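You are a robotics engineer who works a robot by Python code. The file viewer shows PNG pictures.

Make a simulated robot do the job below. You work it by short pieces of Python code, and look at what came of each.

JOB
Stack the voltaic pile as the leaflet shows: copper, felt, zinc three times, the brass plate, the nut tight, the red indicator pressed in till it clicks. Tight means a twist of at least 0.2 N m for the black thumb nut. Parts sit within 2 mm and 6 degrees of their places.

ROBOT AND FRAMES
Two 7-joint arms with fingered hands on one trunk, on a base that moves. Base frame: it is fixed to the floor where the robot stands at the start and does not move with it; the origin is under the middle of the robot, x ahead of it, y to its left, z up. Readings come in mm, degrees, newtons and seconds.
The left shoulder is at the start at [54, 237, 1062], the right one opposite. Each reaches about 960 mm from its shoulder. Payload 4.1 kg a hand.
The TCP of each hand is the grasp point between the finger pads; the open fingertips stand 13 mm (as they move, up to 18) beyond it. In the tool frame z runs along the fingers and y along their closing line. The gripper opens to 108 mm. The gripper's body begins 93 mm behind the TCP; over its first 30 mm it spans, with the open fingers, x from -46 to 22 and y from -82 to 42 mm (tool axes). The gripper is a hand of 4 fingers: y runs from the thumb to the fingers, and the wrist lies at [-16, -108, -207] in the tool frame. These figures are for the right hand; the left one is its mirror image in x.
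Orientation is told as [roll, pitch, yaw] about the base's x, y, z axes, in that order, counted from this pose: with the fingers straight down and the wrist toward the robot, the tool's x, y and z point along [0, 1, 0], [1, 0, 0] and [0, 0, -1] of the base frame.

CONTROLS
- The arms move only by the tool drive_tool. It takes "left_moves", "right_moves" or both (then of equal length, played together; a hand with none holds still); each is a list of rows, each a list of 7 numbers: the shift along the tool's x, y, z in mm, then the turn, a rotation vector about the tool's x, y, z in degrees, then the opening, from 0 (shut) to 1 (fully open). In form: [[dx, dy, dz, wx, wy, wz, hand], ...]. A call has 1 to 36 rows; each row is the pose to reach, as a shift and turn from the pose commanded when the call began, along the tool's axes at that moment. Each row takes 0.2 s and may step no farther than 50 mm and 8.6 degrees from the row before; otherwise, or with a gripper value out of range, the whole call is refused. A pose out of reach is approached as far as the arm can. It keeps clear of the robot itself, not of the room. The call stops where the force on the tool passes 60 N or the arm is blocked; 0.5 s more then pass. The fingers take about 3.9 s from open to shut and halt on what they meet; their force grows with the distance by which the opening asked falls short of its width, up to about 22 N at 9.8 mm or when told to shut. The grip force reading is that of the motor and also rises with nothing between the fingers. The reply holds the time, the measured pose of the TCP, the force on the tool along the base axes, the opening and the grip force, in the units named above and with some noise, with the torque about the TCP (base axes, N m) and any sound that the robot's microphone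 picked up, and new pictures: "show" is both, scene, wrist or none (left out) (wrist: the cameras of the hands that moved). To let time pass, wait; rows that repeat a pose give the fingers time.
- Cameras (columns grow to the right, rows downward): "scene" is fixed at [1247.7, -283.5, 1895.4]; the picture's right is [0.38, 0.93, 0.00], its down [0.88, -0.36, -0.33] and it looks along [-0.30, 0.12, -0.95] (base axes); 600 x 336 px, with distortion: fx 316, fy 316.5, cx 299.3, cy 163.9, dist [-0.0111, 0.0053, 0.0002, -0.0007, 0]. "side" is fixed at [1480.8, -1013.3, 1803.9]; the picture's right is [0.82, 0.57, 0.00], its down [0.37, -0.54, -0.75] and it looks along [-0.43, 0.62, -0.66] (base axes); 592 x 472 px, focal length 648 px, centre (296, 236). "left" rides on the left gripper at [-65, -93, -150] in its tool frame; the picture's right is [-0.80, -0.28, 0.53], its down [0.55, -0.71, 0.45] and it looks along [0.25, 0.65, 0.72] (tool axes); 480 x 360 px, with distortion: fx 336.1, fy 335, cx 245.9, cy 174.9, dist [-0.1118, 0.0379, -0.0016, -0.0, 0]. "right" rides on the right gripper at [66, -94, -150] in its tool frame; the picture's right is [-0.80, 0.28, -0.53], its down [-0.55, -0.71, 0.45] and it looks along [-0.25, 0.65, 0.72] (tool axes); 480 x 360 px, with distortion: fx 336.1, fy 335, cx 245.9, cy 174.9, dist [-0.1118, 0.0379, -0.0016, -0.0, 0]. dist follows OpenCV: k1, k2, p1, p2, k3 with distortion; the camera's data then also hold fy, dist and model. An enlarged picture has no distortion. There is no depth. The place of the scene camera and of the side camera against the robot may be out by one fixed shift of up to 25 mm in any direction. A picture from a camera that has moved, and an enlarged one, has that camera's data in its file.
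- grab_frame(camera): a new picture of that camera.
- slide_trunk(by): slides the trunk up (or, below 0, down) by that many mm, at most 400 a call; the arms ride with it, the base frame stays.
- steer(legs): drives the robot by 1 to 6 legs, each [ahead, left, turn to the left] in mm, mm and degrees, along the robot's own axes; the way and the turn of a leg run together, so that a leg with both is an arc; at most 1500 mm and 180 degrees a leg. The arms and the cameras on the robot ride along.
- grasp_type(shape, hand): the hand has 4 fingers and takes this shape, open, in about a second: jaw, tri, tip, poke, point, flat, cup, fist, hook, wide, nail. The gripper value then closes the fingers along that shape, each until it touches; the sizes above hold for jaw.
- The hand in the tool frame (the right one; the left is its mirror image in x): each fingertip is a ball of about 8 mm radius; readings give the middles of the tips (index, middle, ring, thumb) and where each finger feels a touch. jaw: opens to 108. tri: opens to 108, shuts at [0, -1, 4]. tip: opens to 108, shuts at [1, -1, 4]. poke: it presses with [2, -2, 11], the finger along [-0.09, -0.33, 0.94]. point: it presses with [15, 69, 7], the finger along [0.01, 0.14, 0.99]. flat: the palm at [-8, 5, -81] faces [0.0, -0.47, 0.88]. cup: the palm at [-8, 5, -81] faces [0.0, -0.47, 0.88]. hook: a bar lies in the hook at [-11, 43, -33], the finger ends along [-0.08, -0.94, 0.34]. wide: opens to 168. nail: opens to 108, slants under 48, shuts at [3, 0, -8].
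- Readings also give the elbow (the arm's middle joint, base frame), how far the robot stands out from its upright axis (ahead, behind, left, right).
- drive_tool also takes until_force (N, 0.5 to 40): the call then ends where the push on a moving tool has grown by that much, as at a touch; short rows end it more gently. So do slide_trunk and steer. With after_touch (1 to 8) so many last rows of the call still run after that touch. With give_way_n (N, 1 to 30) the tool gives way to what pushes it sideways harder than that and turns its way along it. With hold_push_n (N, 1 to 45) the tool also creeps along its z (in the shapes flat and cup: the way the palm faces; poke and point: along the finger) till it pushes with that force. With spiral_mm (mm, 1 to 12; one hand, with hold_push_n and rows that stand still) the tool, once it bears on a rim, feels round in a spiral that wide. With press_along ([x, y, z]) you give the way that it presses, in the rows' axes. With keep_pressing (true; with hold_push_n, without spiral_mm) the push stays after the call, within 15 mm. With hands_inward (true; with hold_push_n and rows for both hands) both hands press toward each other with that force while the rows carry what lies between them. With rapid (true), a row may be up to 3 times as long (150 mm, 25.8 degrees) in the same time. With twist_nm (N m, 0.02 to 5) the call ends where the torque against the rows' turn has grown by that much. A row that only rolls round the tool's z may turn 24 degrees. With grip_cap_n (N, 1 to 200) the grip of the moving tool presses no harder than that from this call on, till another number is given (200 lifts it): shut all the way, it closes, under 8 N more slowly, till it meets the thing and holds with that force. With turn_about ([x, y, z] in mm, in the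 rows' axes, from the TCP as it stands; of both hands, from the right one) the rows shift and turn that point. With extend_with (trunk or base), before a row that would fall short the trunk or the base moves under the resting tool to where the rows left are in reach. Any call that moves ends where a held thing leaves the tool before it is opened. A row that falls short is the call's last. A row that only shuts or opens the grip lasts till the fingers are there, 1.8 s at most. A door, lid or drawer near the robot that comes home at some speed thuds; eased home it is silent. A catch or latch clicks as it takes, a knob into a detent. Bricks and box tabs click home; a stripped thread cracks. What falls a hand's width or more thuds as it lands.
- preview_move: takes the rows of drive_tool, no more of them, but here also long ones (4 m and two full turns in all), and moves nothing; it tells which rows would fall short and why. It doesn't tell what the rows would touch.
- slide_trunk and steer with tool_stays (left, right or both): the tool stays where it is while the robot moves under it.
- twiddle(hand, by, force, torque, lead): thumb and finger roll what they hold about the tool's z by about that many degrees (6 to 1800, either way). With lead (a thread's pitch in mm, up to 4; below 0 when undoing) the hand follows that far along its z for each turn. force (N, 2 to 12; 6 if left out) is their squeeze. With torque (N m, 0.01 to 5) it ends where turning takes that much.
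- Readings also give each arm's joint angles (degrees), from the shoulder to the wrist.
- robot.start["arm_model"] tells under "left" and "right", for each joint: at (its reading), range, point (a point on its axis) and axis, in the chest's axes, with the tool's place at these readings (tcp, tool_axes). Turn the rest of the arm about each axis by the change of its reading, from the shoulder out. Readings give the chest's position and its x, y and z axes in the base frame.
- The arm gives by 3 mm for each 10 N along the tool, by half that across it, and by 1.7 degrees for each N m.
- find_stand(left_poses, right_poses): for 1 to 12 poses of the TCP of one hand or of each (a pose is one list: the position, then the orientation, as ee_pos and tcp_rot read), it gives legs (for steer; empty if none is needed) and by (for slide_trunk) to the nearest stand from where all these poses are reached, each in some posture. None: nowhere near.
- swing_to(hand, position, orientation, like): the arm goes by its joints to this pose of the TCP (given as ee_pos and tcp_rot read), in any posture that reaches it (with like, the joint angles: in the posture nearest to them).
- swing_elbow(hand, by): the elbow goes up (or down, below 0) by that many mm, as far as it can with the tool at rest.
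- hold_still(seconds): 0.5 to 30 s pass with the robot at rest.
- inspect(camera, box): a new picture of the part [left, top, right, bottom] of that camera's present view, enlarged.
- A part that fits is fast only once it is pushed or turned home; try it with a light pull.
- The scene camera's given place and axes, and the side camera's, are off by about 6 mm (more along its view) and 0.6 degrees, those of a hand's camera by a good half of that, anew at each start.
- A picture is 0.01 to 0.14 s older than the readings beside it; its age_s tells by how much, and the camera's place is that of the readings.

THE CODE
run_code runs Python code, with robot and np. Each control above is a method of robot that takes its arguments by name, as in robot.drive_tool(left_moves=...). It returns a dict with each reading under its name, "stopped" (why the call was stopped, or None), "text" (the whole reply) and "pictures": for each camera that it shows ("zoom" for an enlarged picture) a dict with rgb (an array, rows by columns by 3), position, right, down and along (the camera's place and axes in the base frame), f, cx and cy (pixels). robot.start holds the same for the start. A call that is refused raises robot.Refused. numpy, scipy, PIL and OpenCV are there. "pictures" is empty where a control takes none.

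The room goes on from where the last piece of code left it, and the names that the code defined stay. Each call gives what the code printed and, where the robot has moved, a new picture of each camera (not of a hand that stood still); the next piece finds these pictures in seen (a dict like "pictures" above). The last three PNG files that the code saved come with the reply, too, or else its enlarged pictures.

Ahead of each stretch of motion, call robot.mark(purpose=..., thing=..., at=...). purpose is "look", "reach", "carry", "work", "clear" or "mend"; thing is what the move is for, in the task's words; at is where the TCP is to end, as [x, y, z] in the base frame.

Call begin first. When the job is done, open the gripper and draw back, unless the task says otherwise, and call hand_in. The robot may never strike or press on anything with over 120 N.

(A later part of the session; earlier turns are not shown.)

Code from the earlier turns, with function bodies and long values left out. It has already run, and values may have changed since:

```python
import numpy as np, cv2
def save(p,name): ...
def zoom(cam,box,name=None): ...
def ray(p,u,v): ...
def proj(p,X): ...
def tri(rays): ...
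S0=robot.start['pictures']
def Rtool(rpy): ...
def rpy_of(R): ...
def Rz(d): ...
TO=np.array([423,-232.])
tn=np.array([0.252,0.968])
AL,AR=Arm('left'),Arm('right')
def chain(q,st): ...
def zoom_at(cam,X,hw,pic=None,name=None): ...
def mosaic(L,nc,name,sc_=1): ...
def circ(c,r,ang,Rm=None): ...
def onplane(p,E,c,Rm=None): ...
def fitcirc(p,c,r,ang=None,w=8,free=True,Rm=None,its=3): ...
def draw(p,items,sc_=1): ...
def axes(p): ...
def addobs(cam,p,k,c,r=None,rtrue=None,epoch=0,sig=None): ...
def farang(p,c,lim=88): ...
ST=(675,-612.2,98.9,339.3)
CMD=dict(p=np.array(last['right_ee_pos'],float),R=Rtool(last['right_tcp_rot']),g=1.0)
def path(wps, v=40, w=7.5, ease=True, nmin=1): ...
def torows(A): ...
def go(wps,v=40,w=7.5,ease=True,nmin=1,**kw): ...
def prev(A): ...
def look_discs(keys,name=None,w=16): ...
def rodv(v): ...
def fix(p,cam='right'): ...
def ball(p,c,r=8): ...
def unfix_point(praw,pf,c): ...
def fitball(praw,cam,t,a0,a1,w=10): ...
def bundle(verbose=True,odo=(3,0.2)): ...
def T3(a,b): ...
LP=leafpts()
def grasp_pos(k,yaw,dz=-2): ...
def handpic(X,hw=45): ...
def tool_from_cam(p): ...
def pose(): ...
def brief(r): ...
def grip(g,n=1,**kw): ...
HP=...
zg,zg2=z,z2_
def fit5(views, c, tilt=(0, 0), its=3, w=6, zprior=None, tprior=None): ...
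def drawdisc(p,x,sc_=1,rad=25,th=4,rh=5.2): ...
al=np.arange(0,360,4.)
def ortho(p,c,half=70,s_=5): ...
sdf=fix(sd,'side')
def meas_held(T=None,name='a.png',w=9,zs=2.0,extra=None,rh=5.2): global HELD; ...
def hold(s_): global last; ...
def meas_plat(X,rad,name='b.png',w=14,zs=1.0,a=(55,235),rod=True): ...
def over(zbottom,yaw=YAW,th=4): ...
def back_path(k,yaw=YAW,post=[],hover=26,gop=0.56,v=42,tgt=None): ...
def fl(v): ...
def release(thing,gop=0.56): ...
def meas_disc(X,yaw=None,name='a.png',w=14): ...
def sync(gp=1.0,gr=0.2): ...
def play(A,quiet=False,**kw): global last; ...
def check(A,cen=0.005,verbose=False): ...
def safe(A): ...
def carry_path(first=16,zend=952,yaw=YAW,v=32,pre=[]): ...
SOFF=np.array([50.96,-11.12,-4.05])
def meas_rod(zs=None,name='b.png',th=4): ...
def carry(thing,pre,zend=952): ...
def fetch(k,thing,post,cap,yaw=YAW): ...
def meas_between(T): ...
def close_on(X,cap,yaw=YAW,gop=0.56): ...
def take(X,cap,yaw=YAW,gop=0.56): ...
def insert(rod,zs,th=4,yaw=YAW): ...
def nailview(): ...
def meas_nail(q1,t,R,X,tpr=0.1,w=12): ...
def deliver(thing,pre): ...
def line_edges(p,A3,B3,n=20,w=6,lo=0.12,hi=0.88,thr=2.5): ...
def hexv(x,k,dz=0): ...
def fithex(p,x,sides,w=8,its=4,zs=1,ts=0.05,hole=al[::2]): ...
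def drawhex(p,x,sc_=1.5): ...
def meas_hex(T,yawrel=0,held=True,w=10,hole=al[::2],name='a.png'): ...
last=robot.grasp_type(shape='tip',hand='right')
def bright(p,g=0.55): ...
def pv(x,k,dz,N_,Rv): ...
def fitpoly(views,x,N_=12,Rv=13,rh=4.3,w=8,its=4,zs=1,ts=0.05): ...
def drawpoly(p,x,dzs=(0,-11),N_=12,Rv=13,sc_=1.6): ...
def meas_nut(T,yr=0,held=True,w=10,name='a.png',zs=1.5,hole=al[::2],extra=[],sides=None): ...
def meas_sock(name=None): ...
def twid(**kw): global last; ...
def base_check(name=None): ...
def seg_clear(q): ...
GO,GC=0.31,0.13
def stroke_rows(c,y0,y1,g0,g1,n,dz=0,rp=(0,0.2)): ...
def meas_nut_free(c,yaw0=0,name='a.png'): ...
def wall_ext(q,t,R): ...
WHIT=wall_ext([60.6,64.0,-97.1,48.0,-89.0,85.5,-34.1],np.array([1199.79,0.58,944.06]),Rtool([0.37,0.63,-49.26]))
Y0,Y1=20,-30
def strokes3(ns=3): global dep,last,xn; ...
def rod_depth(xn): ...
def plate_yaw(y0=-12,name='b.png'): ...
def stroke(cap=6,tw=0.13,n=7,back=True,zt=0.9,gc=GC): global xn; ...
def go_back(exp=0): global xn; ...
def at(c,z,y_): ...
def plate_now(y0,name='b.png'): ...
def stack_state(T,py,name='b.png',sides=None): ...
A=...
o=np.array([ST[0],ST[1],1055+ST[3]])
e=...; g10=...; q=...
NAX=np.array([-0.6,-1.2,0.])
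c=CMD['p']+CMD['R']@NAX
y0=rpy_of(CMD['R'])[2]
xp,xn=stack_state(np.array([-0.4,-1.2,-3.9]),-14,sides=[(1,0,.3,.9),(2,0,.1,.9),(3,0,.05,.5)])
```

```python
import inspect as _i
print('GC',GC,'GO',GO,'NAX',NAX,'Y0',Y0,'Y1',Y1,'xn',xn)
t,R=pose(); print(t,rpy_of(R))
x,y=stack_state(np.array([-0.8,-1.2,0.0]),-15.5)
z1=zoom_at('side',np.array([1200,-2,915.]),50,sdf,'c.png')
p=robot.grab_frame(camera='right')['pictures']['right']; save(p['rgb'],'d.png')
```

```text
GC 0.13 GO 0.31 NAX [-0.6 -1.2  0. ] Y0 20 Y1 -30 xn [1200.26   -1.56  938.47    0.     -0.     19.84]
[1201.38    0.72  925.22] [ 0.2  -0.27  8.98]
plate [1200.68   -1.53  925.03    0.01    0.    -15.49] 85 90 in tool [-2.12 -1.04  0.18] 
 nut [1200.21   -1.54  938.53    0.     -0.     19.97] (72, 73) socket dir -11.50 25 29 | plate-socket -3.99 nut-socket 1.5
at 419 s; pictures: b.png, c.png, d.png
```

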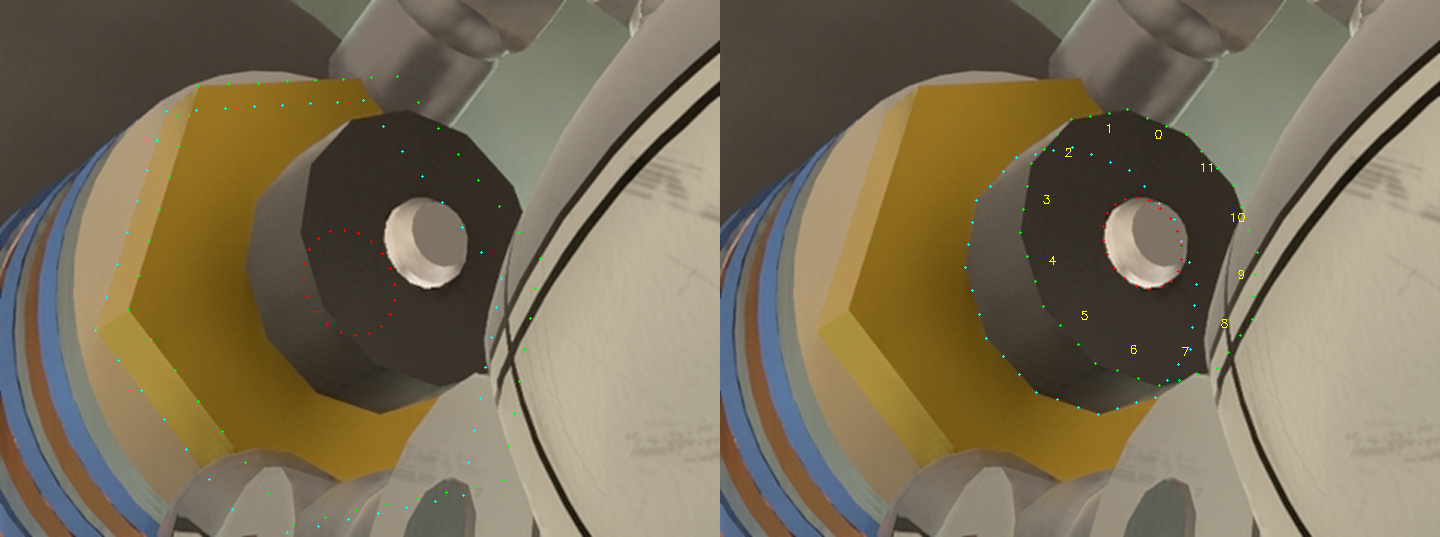

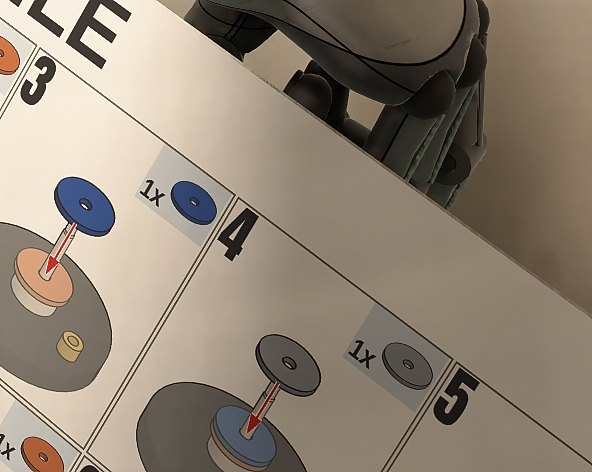

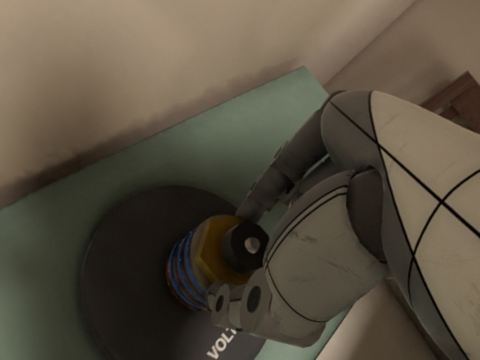

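```python
robot.mark(purpose='mend',thing='brass plate',at=fl(CMD['p']))
last=robot.hold_still(seconds=2.0); brief(last)
x,y=stack_state(np.array([-2.0,-1.0,0.1]),-14)
```

```text
t 421.1 pos [1203.16    0.65  926.63] [ 0.1  -0.39  9.71] err [ 1.78 -0.07  1.41] F [2.6, -0.7, 13.6] T [0.01, -0.05, -0.06] w 36.2 ff 20.1 stopped None
   q [  64.   73. -106.   75. -118.   60.  -54.] sw 45 clr [284, 284, 140, 88, 88] tips [[0.6, 24.0, 3.9], [-8.7, -3.6, -62.7], [-1.7, -27.7, 2.7]]
    {'right_mean force': [2.37, -0.1, 13.38], 'right_touch': [[0.5, 19.9, 6.7], None, None, [-1.8, -23.2, 4.4]], 'stops so far': '1, the hardest at 114 N'}
plate [1201.66   -1.06  926.24   -0.01   -0.    -14.37] 87 91 in tool [-1.43 -1.77  0.38] 
 nut [1201.5    -1.12  939.24    0.     -0.     21.51] (73, 73) socket dir -11.76 27 32 | plate-socket -2.61 nut-socket 3.3
at 421 s; pictures: scene, side, b.png
```

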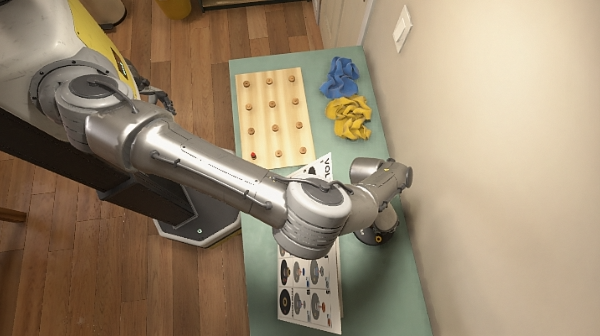

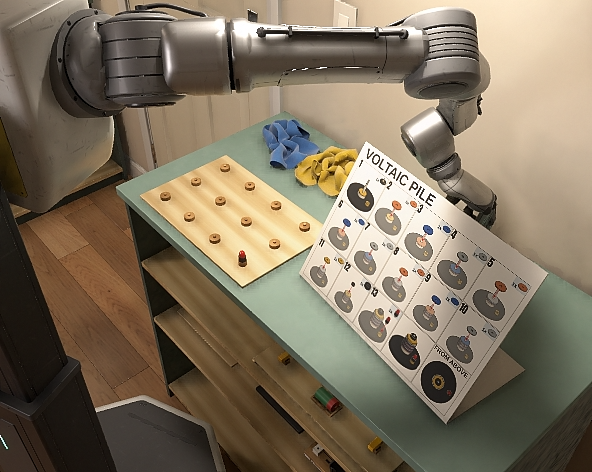

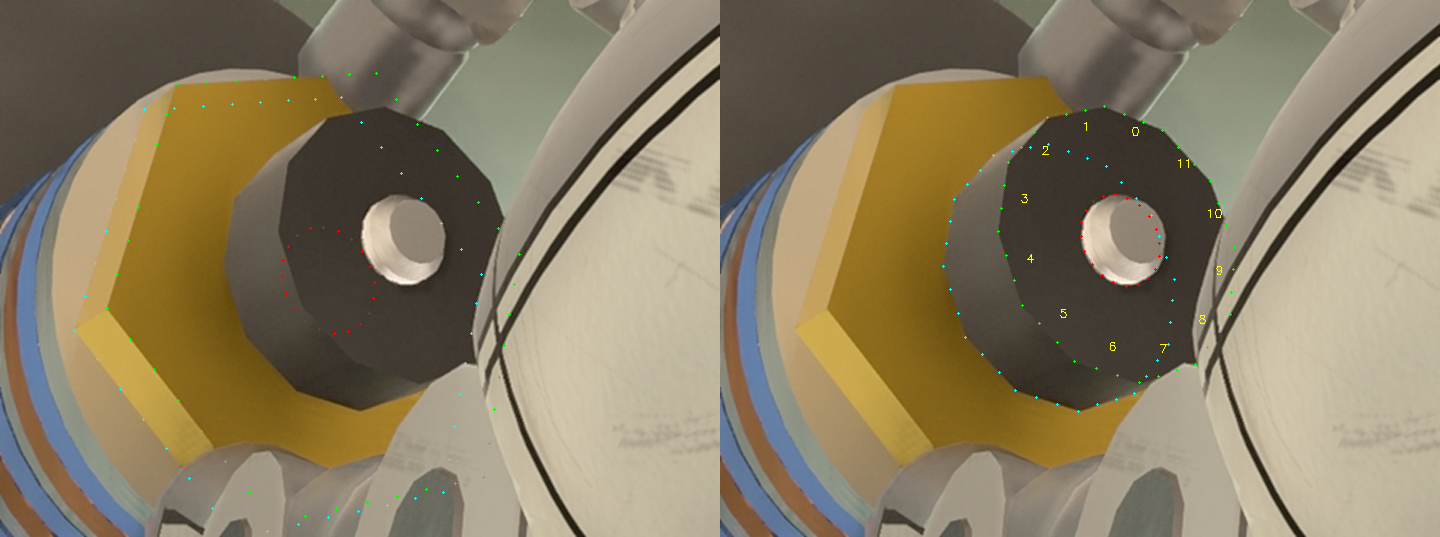

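```python
robot.mark(purpose='reach',thing='black thumb nut',at=[1201.0,-1.0,939.5])
p0=CMD['p'].copy(); o0=rpy_of(CMD['R'])
A=[np.r_[p0,o0,0.54]]
CMD['g']=0.54
B=path([(p0+[0,0,8],11,0.54),(p0+[-0.3,-1.2,15.5],20,0.44)],v=8,w=5)
A=np.vstack([A,B]); print(np.round(A,2)); check(A)
r=play(A,grip_cap_n=22)
t,R=pose(); xn=meas_nut_free(np.r_[t[:2]+(R@np.array([-0.8,-0.6,0]))[:2],938.5])
print(rod_depth(xn))
```

```text
[[1201.38    0.72  925.22    0.04   -0.06    9.8     0.54]
 [1201.38    0.72  927.3     0.03   -0.04    9.88    0.54]
 [1201.38    0.72  932.85    0.     -0.     10.89    0.54]
 [1201.26    0.23  938.62    0.      0.     15.23    0.5 ]
 [1201.13   -0.29  940.36    0.      0.     18.7     0.46]
 [1201.08   -0.48  940.72    0.      0.     20.      0.44]]
rows 6 hand-leaf 98 arm-axis-leaf 79 wall 66 end sw 44 e 0.2
t 424.6 pos [1199.75   -0.91  935.7 ] [-0.16 -0.14 19.75] err [-1.33 -0.43 -5.02] F [-0.2, -0.2, -1.1] T [0.02, -0.02, 0.01] w 46.9 ff 0.0 stopped None
   q [  66.   76. -107.   81. -123.   56.  -59.] sw 44 clr [301, 301, 137, 76, 76] tips [[0.1, 30.1, 3.8], [-8.6, -5.3, -50.7], [-3.3, -32.3, 2.5]]
    {'stops so far': '1, the hardest at 114 N'}
nut [1199.15   -1.08  938.83   -0.01   -0.02   21.32] 129 143 in tool [ 0.04 -0.61 -3.12]
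rod top relative to nut top 2.65 [0.0, 0.0] 72
2.6451498367298427
at 425 s; pictures: scene, right, side, a.png
```

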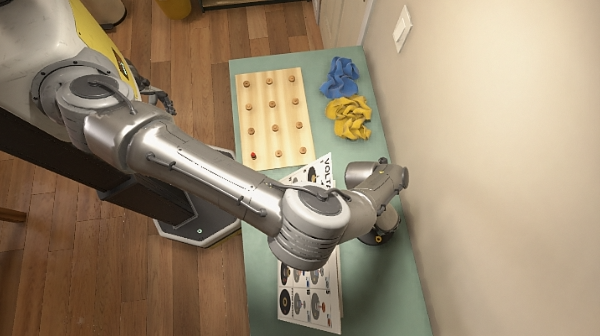

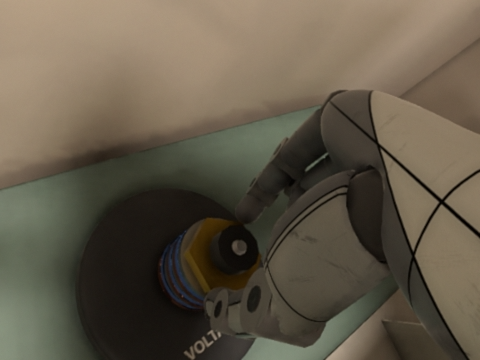

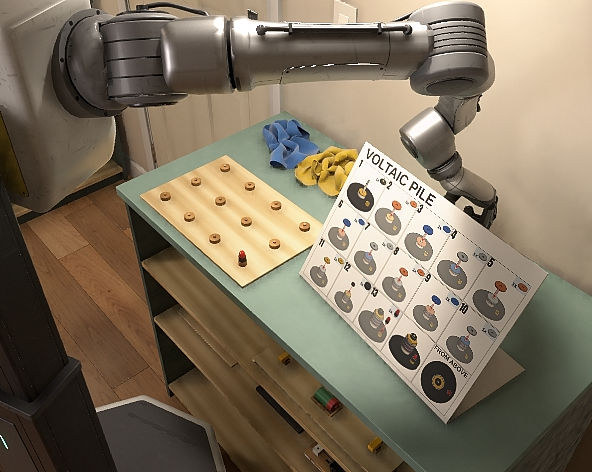

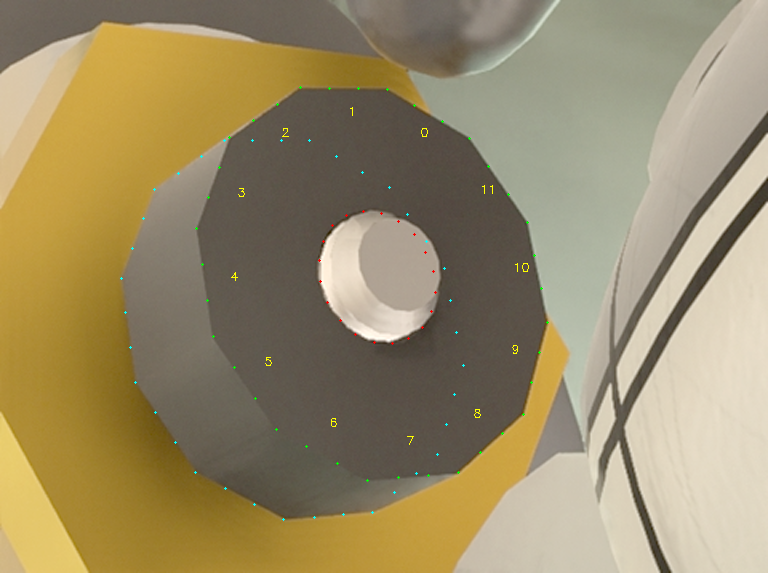

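```python
NAX=np.array([-0.8,-0.6,0])
print('before'); py0=plate_yaw(-14.4,'b.png')
robot.mark(purpose='work',thing='black thumb nut',at=fl(xn[:3]+[0,0,0.5]))
Y1=-26
stroke(cap=22,tw=0.27,n=8,back=False,zt=0.5,gc=0.12)
rs=last
robot.mark(purpose='clear',thing='black thumb nut',at=fl(CMD['p']))
r=grip(0.42,quiet=True); sync(1,1); brief(r)
print(rs['text'])
t,R=pose(); xn=meas_nut_free(np.r_[xn[:2]+[0.3,0],938.5])
py1=plate_yaw(-16,'b.png')
```

```text
before
plate yaw -14.3 offset [ 1.33 -0.22] 43 43
t 427.6 pos [1201.15   -0.42  938.9 ] [ -0.23   0.1  -12.8 ] err [ 1.11  0.2  -0.27] F [3.2, 0.5, -0.2] T [0.02, -0.05, 0.24] w 20.1 ff 17.4 stopped stopped in row 8 (right hand): the torque grew by the amount asked; the commanded pose is now the measured one
   q [  64.   70. -102.   68. -106.   72.  -47.] sw 50 clr [273, 273, 164, 126, 125] tips [[1.7, 16.2, 3.9], [-9.5, -2.4, -62.8], [-1.3, -17.9, 3.6]]
    {'right_touch': [[1.0, 10.9, 4.3], None, None, [1.0, -13.4, 2.4]], 'stops so far': '1, the hardest at 114 N', 'stopped in row 8 (right hand)': 'the torque grew by the amount asked; the commanded pose is now the measured one'}
stroke to -13 F [3.2, 0.5, -0.2] T [0.02, -0.05, 0.24] ff 17.4 wall gap [43. 55.] {}
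t 429.2 pos [1200.83   -1.17  938.98] [ -0.25   0.01 -13.36] err [0. 0. 0.] F [-0.5, -1.0, 0.2] T [-0.02, -0.01, 0.0] w 46.2 ff 0.1 stopped None
   q [  64.   70. -102.   67. -106.   72.  -47.] sw 50 clr [272, 272, 164, 127, 126] tips [[0.1, 30.6, 4.4], [-9.5, -3.9, -50.9], [-3.2, -31.1, 2.9]]
    {'right_mean force': [1.11, 0.33, -0.18], 'stops so far': '1, the hardest at 114 N'}
t: 427.6
left_ee_pos: [467.8, -570.0, 691.9]
left_tcp_rot: [-23.5, 41.0, 129.2]
left_ft_force: [-0.1, 1.8, -0.6]
left_wrist_torque: [0.0, 0.0, 0.0]
left_width: 107.6
left_finger_force: 0.0
left_shape: jaw
left_fingertips: [[-8.7, 60.9, 3.9], [10.5, 62.5, 3.8], [28.1, 61.1, -0.2], [6.8, -60.0, 2.2]]
left_joint angles: [-47.2, 7.6, -14.1, 106.0, 21.4, -52.3, 35.8]
left_elbow: [456.6, -852.4, 1115.3]
right_ee_pos: [1200.5, 0.1, 939.3]
right_tcp_rot: [0.1, 0.0, -12.9]
right_ft_force: [3.2, 0.5, -0.2]
right_wrist_torque: [0.02, -0.05, 0.24]
right_width: 20.1
right_finger_force: 17.4
right_shape: tip
right_fingertips: [[1.7, 16.2, 3.9], [-9.5, -2.4, -62.8], [-27.4, -5.6, -70.6], [-1.3, -17.9, 3.6]]
right_touch: [[1.0, 10.9, 4.3], -, -, [1.0, -13.4, 2.4]]
right_joint angles: [63.8, 70.4, -102.4, 67.6, -106.3, 71.7, -46.8]
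right_elbow: [1164.6, -218.4, 1380.0]
right joints allow a turn about the tool's z of: [80.0, -200.0]
trunk travel left (down, up): [-904.0, 36.0]
robot x, y, heading: [671.9, -615.1, 98.9]
stands out: [645.0, 289.0, 350.0, 663.0]
chest position: [675.7, -610.9, 1395.8]
chest axes: [[-0.155, 0.9879, -0.0014], [-0.9879, -0.155, 0.0018], [0.0016, 0.0017, 1.0]]
stops so far: 1, the hardest at 114 N
stopped in row 8 (right hand): the torque grew by the amount asked; the commanded pose is now the measured one
nut [1199.89   -1.44  939.22   -0.02   -0.    -13.44] 125 144 in tool [-0.48 -0.85 -0.24]
plate yaw -15.0 offset [ 1.28 -0.49] 43 43
at 429 s; pictures: scene, right, side, a.png, b.png
```

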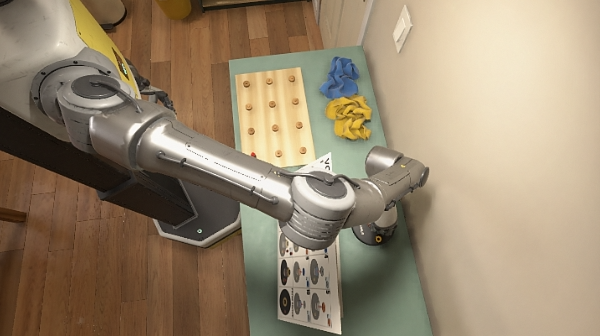

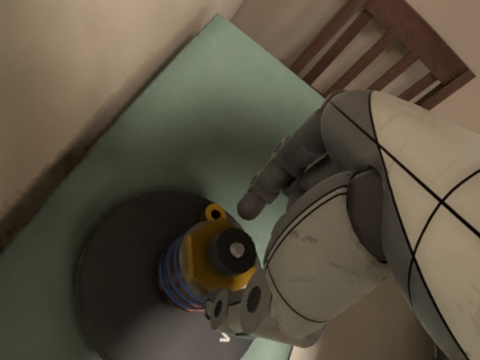

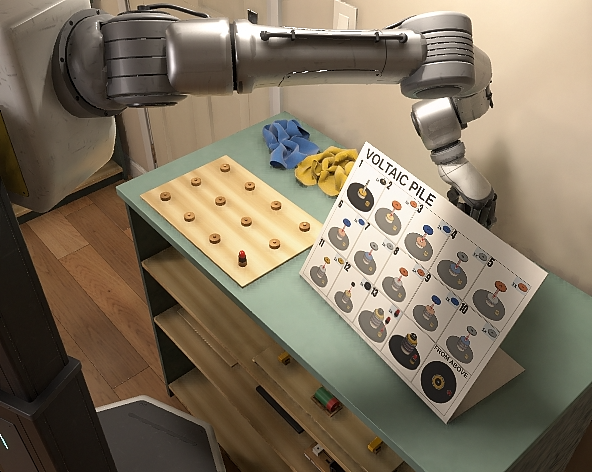

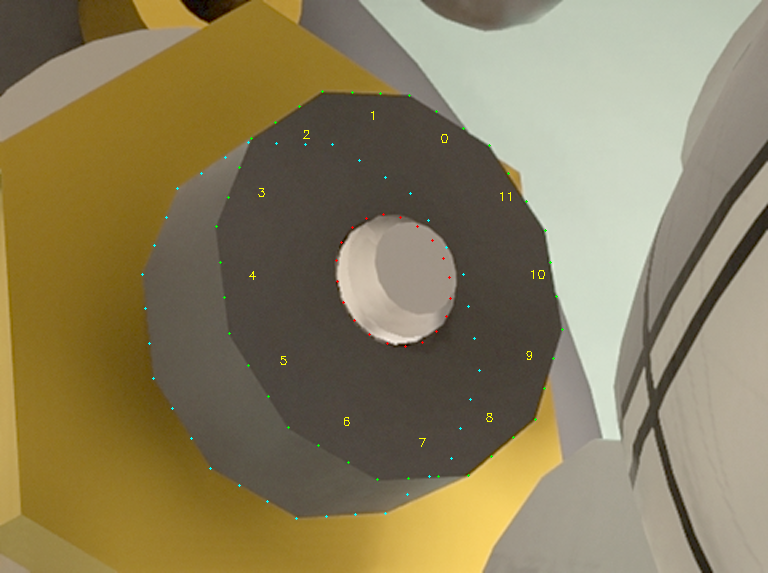

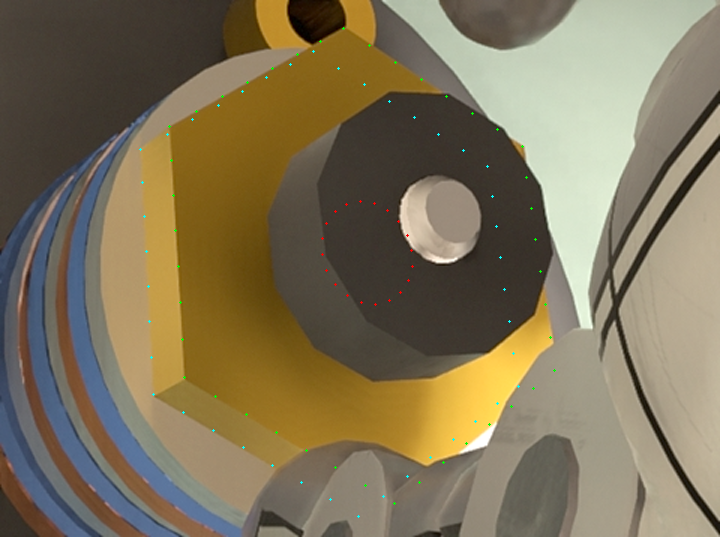

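```python
import os
print('HP',HP.shape); print(np.round(HP[:80]))
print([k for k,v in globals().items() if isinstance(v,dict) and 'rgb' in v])
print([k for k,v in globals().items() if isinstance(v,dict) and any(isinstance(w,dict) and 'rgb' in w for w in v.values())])
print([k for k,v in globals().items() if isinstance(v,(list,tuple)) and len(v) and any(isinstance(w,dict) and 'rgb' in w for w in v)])
print(os.getcwd(),sorted(os.listdir('.'))[:80])
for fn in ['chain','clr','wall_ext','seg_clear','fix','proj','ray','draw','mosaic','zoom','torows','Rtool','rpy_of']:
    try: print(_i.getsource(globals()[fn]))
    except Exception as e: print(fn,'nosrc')
print('ST',ST,'TO',TO,'tn',tn,'WHIT',WHIT,'LP',LP.shape,LP.min(0),LP.max(0))
print(robot.start['arm_model']['right'])
print([m for m in dir(AR) if not m.startswith('_')])
```

```text
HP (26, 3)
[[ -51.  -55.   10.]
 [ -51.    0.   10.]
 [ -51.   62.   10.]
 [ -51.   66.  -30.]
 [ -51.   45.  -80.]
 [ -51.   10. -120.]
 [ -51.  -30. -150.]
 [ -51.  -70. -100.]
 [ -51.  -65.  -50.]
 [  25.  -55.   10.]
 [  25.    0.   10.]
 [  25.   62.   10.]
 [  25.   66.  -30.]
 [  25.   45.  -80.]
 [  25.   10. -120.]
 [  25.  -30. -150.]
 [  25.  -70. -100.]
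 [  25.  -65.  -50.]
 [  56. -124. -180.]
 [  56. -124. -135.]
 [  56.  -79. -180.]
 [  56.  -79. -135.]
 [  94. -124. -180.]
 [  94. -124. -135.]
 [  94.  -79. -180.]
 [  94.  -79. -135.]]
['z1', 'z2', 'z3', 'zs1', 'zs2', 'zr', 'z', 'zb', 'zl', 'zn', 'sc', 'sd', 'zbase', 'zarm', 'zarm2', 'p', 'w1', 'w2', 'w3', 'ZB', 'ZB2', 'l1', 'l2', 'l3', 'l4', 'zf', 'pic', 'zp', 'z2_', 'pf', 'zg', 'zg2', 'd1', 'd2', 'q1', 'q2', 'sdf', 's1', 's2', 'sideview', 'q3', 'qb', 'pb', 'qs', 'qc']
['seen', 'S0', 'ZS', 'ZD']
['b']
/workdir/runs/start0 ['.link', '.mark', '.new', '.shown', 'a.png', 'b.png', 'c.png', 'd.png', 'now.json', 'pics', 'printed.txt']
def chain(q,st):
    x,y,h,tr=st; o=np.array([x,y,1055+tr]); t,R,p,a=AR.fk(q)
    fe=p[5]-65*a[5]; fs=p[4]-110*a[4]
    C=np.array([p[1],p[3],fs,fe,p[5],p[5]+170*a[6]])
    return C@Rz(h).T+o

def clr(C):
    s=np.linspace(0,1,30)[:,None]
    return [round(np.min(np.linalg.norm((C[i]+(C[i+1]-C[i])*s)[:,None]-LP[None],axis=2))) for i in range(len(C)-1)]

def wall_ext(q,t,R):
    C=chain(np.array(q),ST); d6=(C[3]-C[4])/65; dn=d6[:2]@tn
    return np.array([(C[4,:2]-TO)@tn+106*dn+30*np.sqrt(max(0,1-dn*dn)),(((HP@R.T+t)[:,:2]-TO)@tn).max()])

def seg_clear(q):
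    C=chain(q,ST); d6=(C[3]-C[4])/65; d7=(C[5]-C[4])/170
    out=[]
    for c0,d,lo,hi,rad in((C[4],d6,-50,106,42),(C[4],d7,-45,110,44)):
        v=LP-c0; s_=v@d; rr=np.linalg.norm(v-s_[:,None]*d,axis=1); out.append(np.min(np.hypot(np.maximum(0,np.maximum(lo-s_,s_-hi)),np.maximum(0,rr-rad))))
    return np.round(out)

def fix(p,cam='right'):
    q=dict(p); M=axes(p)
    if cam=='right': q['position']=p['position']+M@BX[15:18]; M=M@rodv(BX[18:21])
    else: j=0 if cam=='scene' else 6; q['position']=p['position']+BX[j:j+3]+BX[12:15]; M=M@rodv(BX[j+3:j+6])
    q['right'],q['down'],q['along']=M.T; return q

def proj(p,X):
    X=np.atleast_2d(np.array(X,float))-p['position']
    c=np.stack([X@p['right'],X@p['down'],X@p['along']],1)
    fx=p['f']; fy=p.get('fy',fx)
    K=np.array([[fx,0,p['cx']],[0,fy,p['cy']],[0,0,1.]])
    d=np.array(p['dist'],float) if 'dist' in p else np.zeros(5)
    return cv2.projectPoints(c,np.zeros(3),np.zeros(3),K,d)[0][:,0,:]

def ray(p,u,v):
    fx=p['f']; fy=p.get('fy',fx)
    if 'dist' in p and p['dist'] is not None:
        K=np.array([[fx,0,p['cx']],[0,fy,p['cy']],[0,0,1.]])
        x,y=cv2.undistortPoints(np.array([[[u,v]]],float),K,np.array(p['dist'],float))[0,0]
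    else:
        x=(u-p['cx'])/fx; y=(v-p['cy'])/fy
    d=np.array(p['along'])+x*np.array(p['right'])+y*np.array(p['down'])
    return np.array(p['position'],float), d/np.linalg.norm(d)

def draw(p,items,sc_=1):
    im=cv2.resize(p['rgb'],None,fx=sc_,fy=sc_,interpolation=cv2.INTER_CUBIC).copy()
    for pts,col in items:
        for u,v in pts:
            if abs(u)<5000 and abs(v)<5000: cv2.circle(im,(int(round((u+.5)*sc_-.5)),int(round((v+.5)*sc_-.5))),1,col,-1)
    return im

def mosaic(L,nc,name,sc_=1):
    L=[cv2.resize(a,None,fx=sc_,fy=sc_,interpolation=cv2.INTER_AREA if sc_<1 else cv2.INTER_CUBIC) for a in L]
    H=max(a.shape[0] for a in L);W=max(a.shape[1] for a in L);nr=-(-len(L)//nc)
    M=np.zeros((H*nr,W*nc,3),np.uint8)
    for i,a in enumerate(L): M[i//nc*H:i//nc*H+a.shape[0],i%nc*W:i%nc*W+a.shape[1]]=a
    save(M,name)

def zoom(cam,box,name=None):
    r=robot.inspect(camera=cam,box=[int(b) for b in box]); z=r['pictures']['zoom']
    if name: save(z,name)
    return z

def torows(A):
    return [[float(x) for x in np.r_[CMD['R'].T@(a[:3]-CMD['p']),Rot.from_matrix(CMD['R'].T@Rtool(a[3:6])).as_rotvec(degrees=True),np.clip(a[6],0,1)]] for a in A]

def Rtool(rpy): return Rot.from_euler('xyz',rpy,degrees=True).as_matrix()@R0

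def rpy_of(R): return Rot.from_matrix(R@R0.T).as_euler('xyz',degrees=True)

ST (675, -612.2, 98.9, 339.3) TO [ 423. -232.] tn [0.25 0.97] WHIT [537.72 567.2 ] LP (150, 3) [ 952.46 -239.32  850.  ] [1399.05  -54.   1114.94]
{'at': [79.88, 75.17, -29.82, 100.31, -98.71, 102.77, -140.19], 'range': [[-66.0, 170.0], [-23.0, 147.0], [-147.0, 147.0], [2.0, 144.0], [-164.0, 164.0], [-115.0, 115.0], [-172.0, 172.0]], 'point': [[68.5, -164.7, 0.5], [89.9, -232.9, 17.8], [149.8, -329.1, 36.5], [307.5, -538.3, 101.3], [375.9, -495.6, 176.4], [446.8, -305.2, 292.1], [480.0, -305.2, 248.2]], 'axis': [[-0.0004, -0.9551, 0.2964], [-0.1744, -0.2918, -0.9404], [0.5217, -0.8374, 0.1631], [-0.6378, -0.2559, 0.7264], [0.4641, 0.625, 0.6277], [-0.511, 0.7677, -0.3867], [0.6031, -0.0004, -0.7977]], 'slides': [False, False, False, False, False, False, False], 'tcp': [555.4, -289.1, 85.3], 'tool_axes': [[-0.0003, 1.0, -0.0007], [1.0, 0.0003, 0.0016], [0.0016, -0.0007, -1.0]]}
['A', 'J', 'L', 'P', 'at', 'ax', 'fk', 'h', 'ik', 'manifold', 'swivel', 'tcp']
at 429 s; pictures: none, as the robot has not moved
```

```python
names=['zg','zg2','d1','d2','q1','q2','s1','s2','sideview','q3','qb','qs','qc','zf','zp','zarm']
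L=[]
for k in names:
    im=cv2.resize(globals()[k]['rgb'],(400,300)).copy(); cv2.putText(im,k,(5,20),0,0.7,(255,0,0),2); L.append(im)
mosaic(L,4,'a.png')
```

```text
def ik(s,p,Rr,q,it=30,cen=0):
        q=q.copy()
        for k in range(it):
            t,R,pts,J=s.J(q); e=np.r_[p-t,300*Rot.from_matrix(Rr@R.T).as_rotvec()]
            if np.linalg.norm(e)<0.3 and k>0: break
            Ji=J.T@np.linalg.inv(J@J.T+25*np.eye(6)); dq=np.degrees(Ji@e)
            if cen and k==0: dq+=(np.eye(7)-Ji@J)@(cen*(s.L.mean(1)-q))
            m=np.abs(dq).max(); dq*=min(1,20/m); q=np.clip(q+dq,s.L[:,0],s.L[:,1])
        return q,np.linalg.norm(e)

at 429 s; pictures: a.png
```

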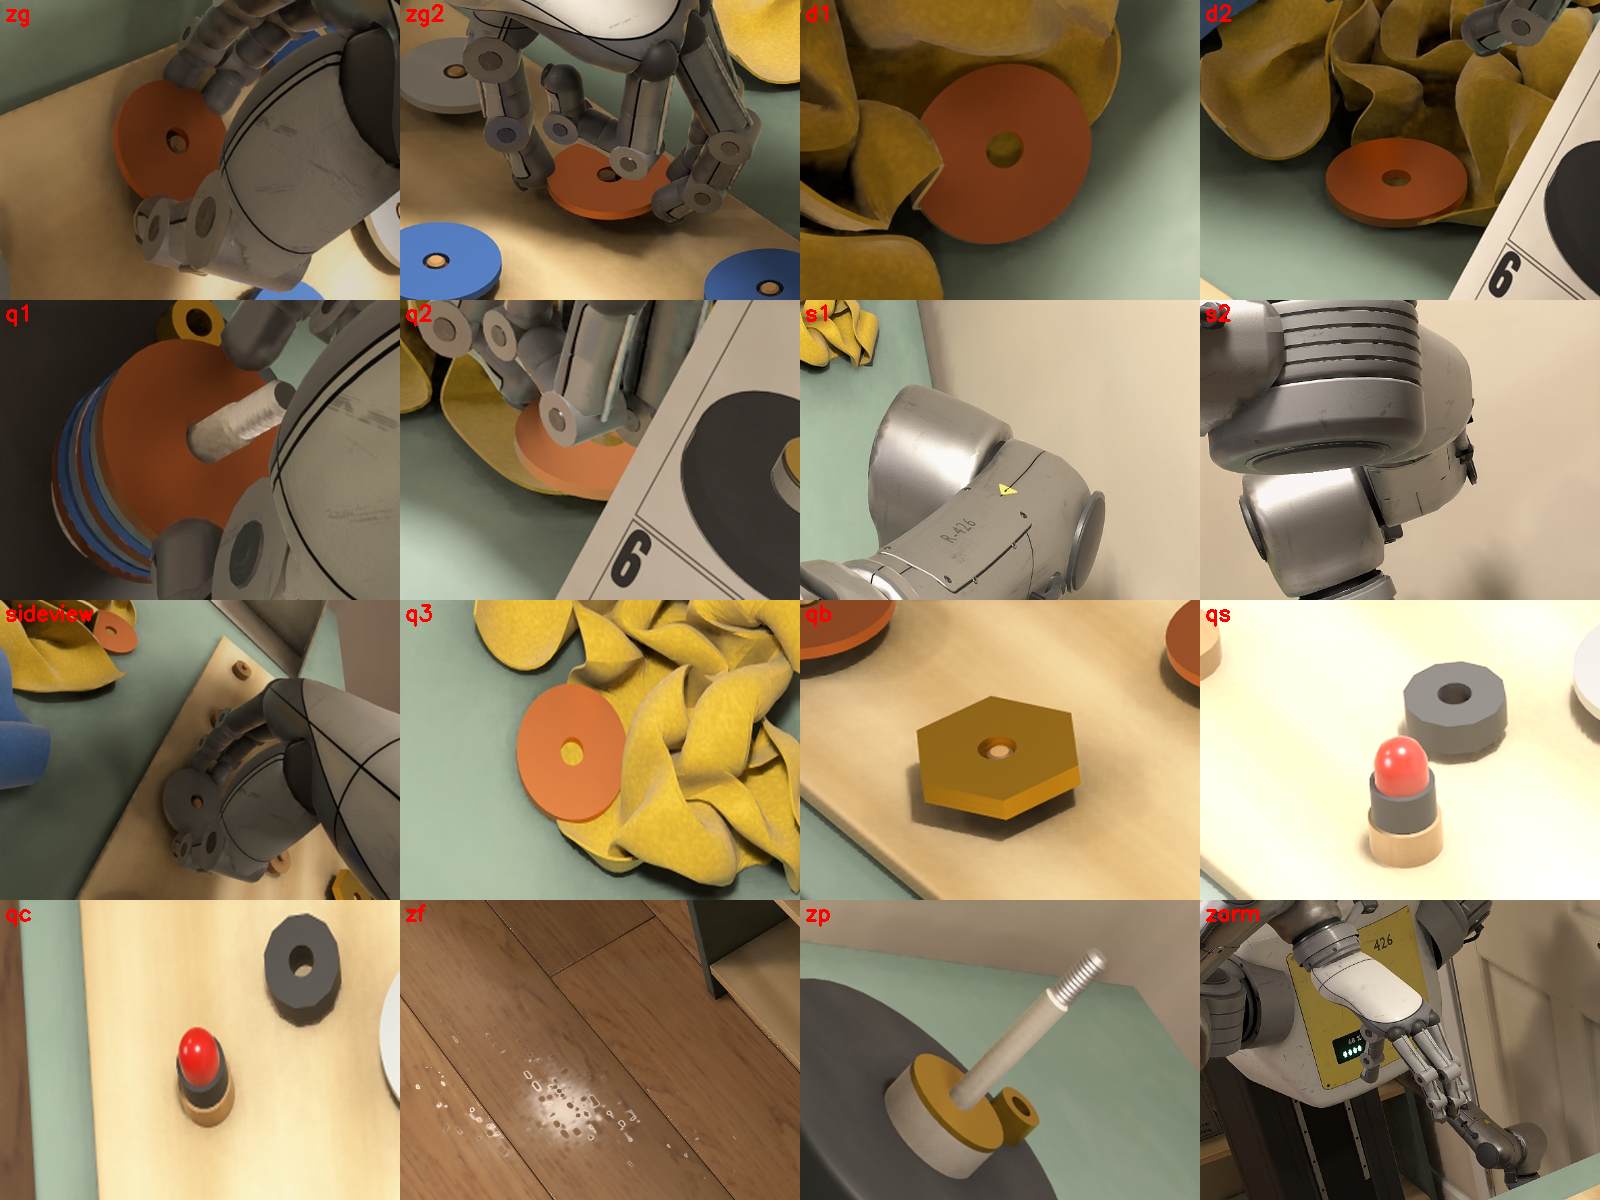

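```python
print(zg['rgb'].shape,zg2['rgb'].shape,zg['position'],zg['along'],zg['cx'],zg['cy'],zg['f'])
tg,Rg=tool_from_cam(zg); print(tg,rpy_of(Rg))
save(bright(zg,0.7),'a.png'); save(cv2.resize(zg2['rgb'],None,fx=2,fy=2,interpolation=cv2.INTER_CUBIC),'b.png')
pn=zoom('right',[170,170,330,350]); save(bright(pn,0.7),'c.png'); print(pn['rgb'].shape)
```

```text
(358, 480, 3) (472, 592, 3) [ 685.98  -61.25 1024.71] [ 0.7  -0.01 -0.71] 232.5 43.3 578.6
[797.81 -91.17 875.4 ] [-0.03 -0.4  19.83]
(358, 480, 3)
at 429 s; pictures: a.png, b.png, c.png
```

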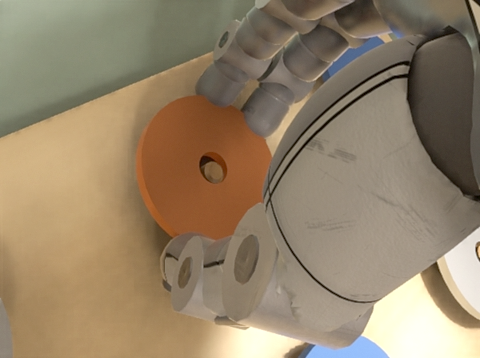

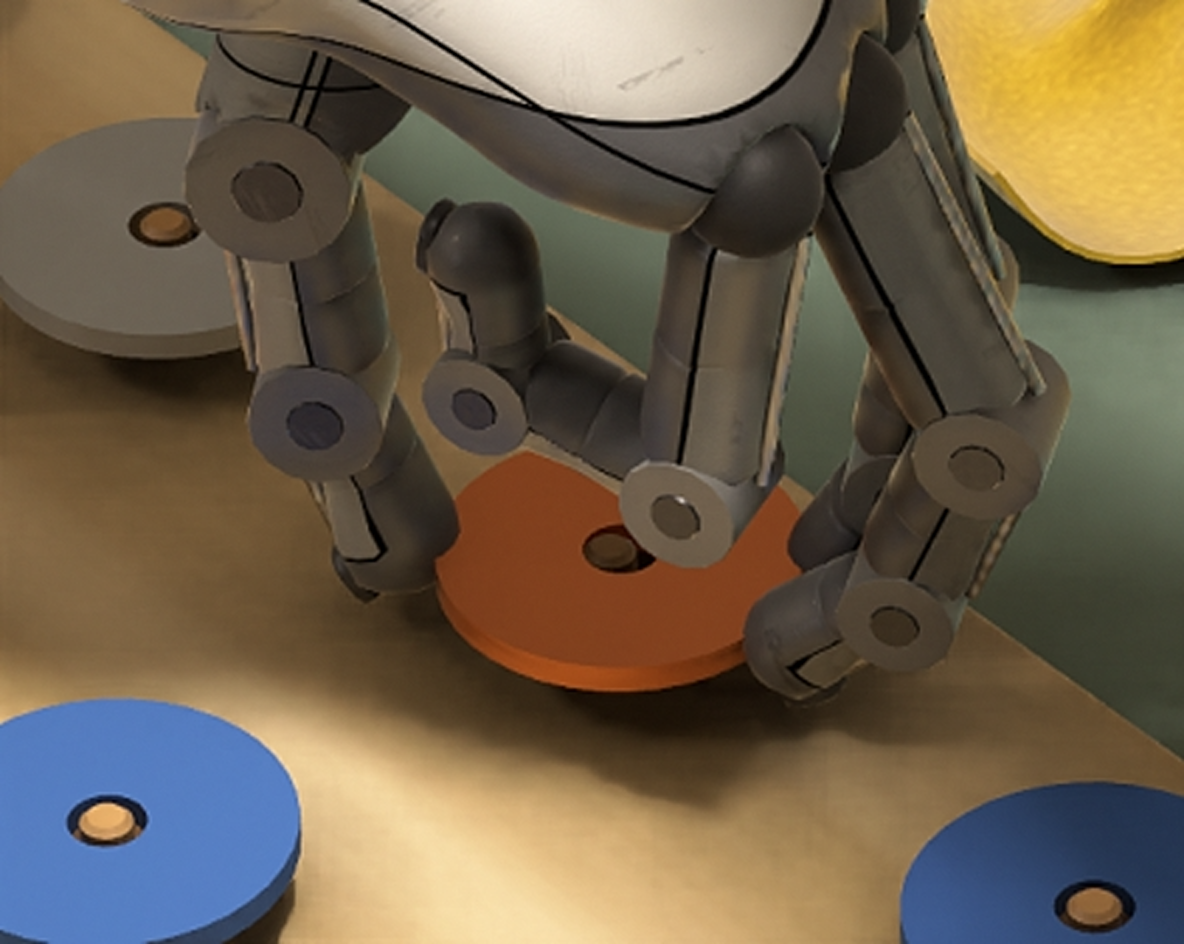

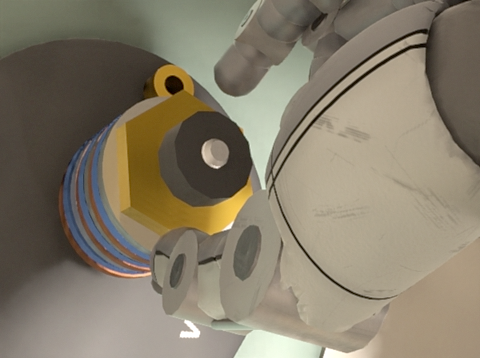

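```python
ps=fix(zg2,'side'); ph=fix(zg)
def tr(p,u,v,t_=tg,R_=Rg):
    o,d=ray(p,u,v); return R_.T@(o-t_),R_.T@d
def atx(r_,x): o,d=r_; return o+d*(x-o[0])/d[0]
print('scale mm/px side',np.linalg.norm(ps['position']-tg)/ps['f'])
print('disc centre',[atx(tr(ps,617/2,549/2),x) for x in(-6,-3,0)])
print('thumb tip',[atx(tr(ps,403/2,535/2),x) for x in(-3,)])
for nm,s_,h_,w in(('IP',(315,424),(185,272),8),('MCP',(267,191),(246,260),10)):
    a=tr(ps,s_[0]/2,s_[1]/2); b_=tr(ph,*h_)
    print(nm,tri([(a[0]+[w,0,0],a[1]),(b_[0]-[w,0,0],b_[1])]), 'side only',atx(a,-5-w),'hand only',atx(b_,-5+w))
for nm,s_ in(('mid tip',(797,640)),('mid DIP',(895,625)),('mid PIP',(976,467)),('mid MCP',(860,100))):
    print(nm,atx(tr(ps,s_[0]/2,s_[1]/2),-10 if nm in('mid tip','mid MCP') else -18))
```

```text
scale mm/px side 0.26471342413459076
disc centre [array([-6.  ,  1.89, 20.02]), array([-3.  ,  0.94, 22.57]), array([ 0.  , -0.01, 25.11])]
thumb tip [array([ -3.  , -29.04,  26.26])]
IP (array([ -8.62, -34.68,  -2.3 ]), [1.0, 1.0]) side only [-13.   -37.03   1.26] hand only [  3.   -36.55  -9.98]
MCP (array([ -7.43, -39.54, -40.13]), [0.6, 0.6]) side only [-15.   -41.04 -37.87] hand only [  5.   -40.82 -44.27]
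mid tip [-10.    27.71  27.13]
mid DIP [-18.    43.49  14.94]
mid PIP [-18.    54.62 -13.72]
mid MCP [-10.    37.54 -63.55]
at 429 s; pictures: none, as the robot has not moved
```

```python
print(np.round(LP[::10])); print(np.round(LP[-1]))
a=fix(zoom('scene',[240,130,440,336]),'scene'); b_=fix(zoom('side',[280,0,592,430]),'side')
q=np.array(last['right_joint angles']); C=chain(q,ST); print(C, seg_clear(q))
save(draw(a,[(proj(a,LP),(255,0,0)),(proj(a,C),(0,255,0))],2),'a.png'); save(draw(b_,[(proj(b_,LP),(255,0,0)),(proj(b_,C),(0,255,0))],2),'b.png')
s0=fix(S0['scene'],'scene'); save(draw(s0,[(proj(s0,LP),(255,0,0))],2.5),'c.png')
```

```text
[[1005.  -91. 1115.]
 [1085. -121. 1114.]
 [1166. -152. 1114.]
 [1246. -182. 1114.]
 [1327. -212. 1113.]
 [1005.  -91. 1115.]
 [ 994. -120. 1062.]
 [ 983. -149. 1009.]
 [ 973. -178.  956.]
 [ 962. -207.  903.]
 [1005.  -91. 1115.]
 [1006.  -84. 1061.]
 [1008.  -76. 1007.]
 [1009.  -68.  953.]
 [1011.  -61.  899.]]
[1012.  -54.  850.]
[[ 893.18 -488.94 1406.54]
 [1164.62 -218.5  1378.68]
 [1193.14 -209.1  1389.4 ]
 [1138.55   42.24 1175.49]
 [1091.44    7.74 1146.91]
 [1191.05  -15.84 1011.18]] [62. 82.]
at 429 s; pictures: a.png, b.png, c.png
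```

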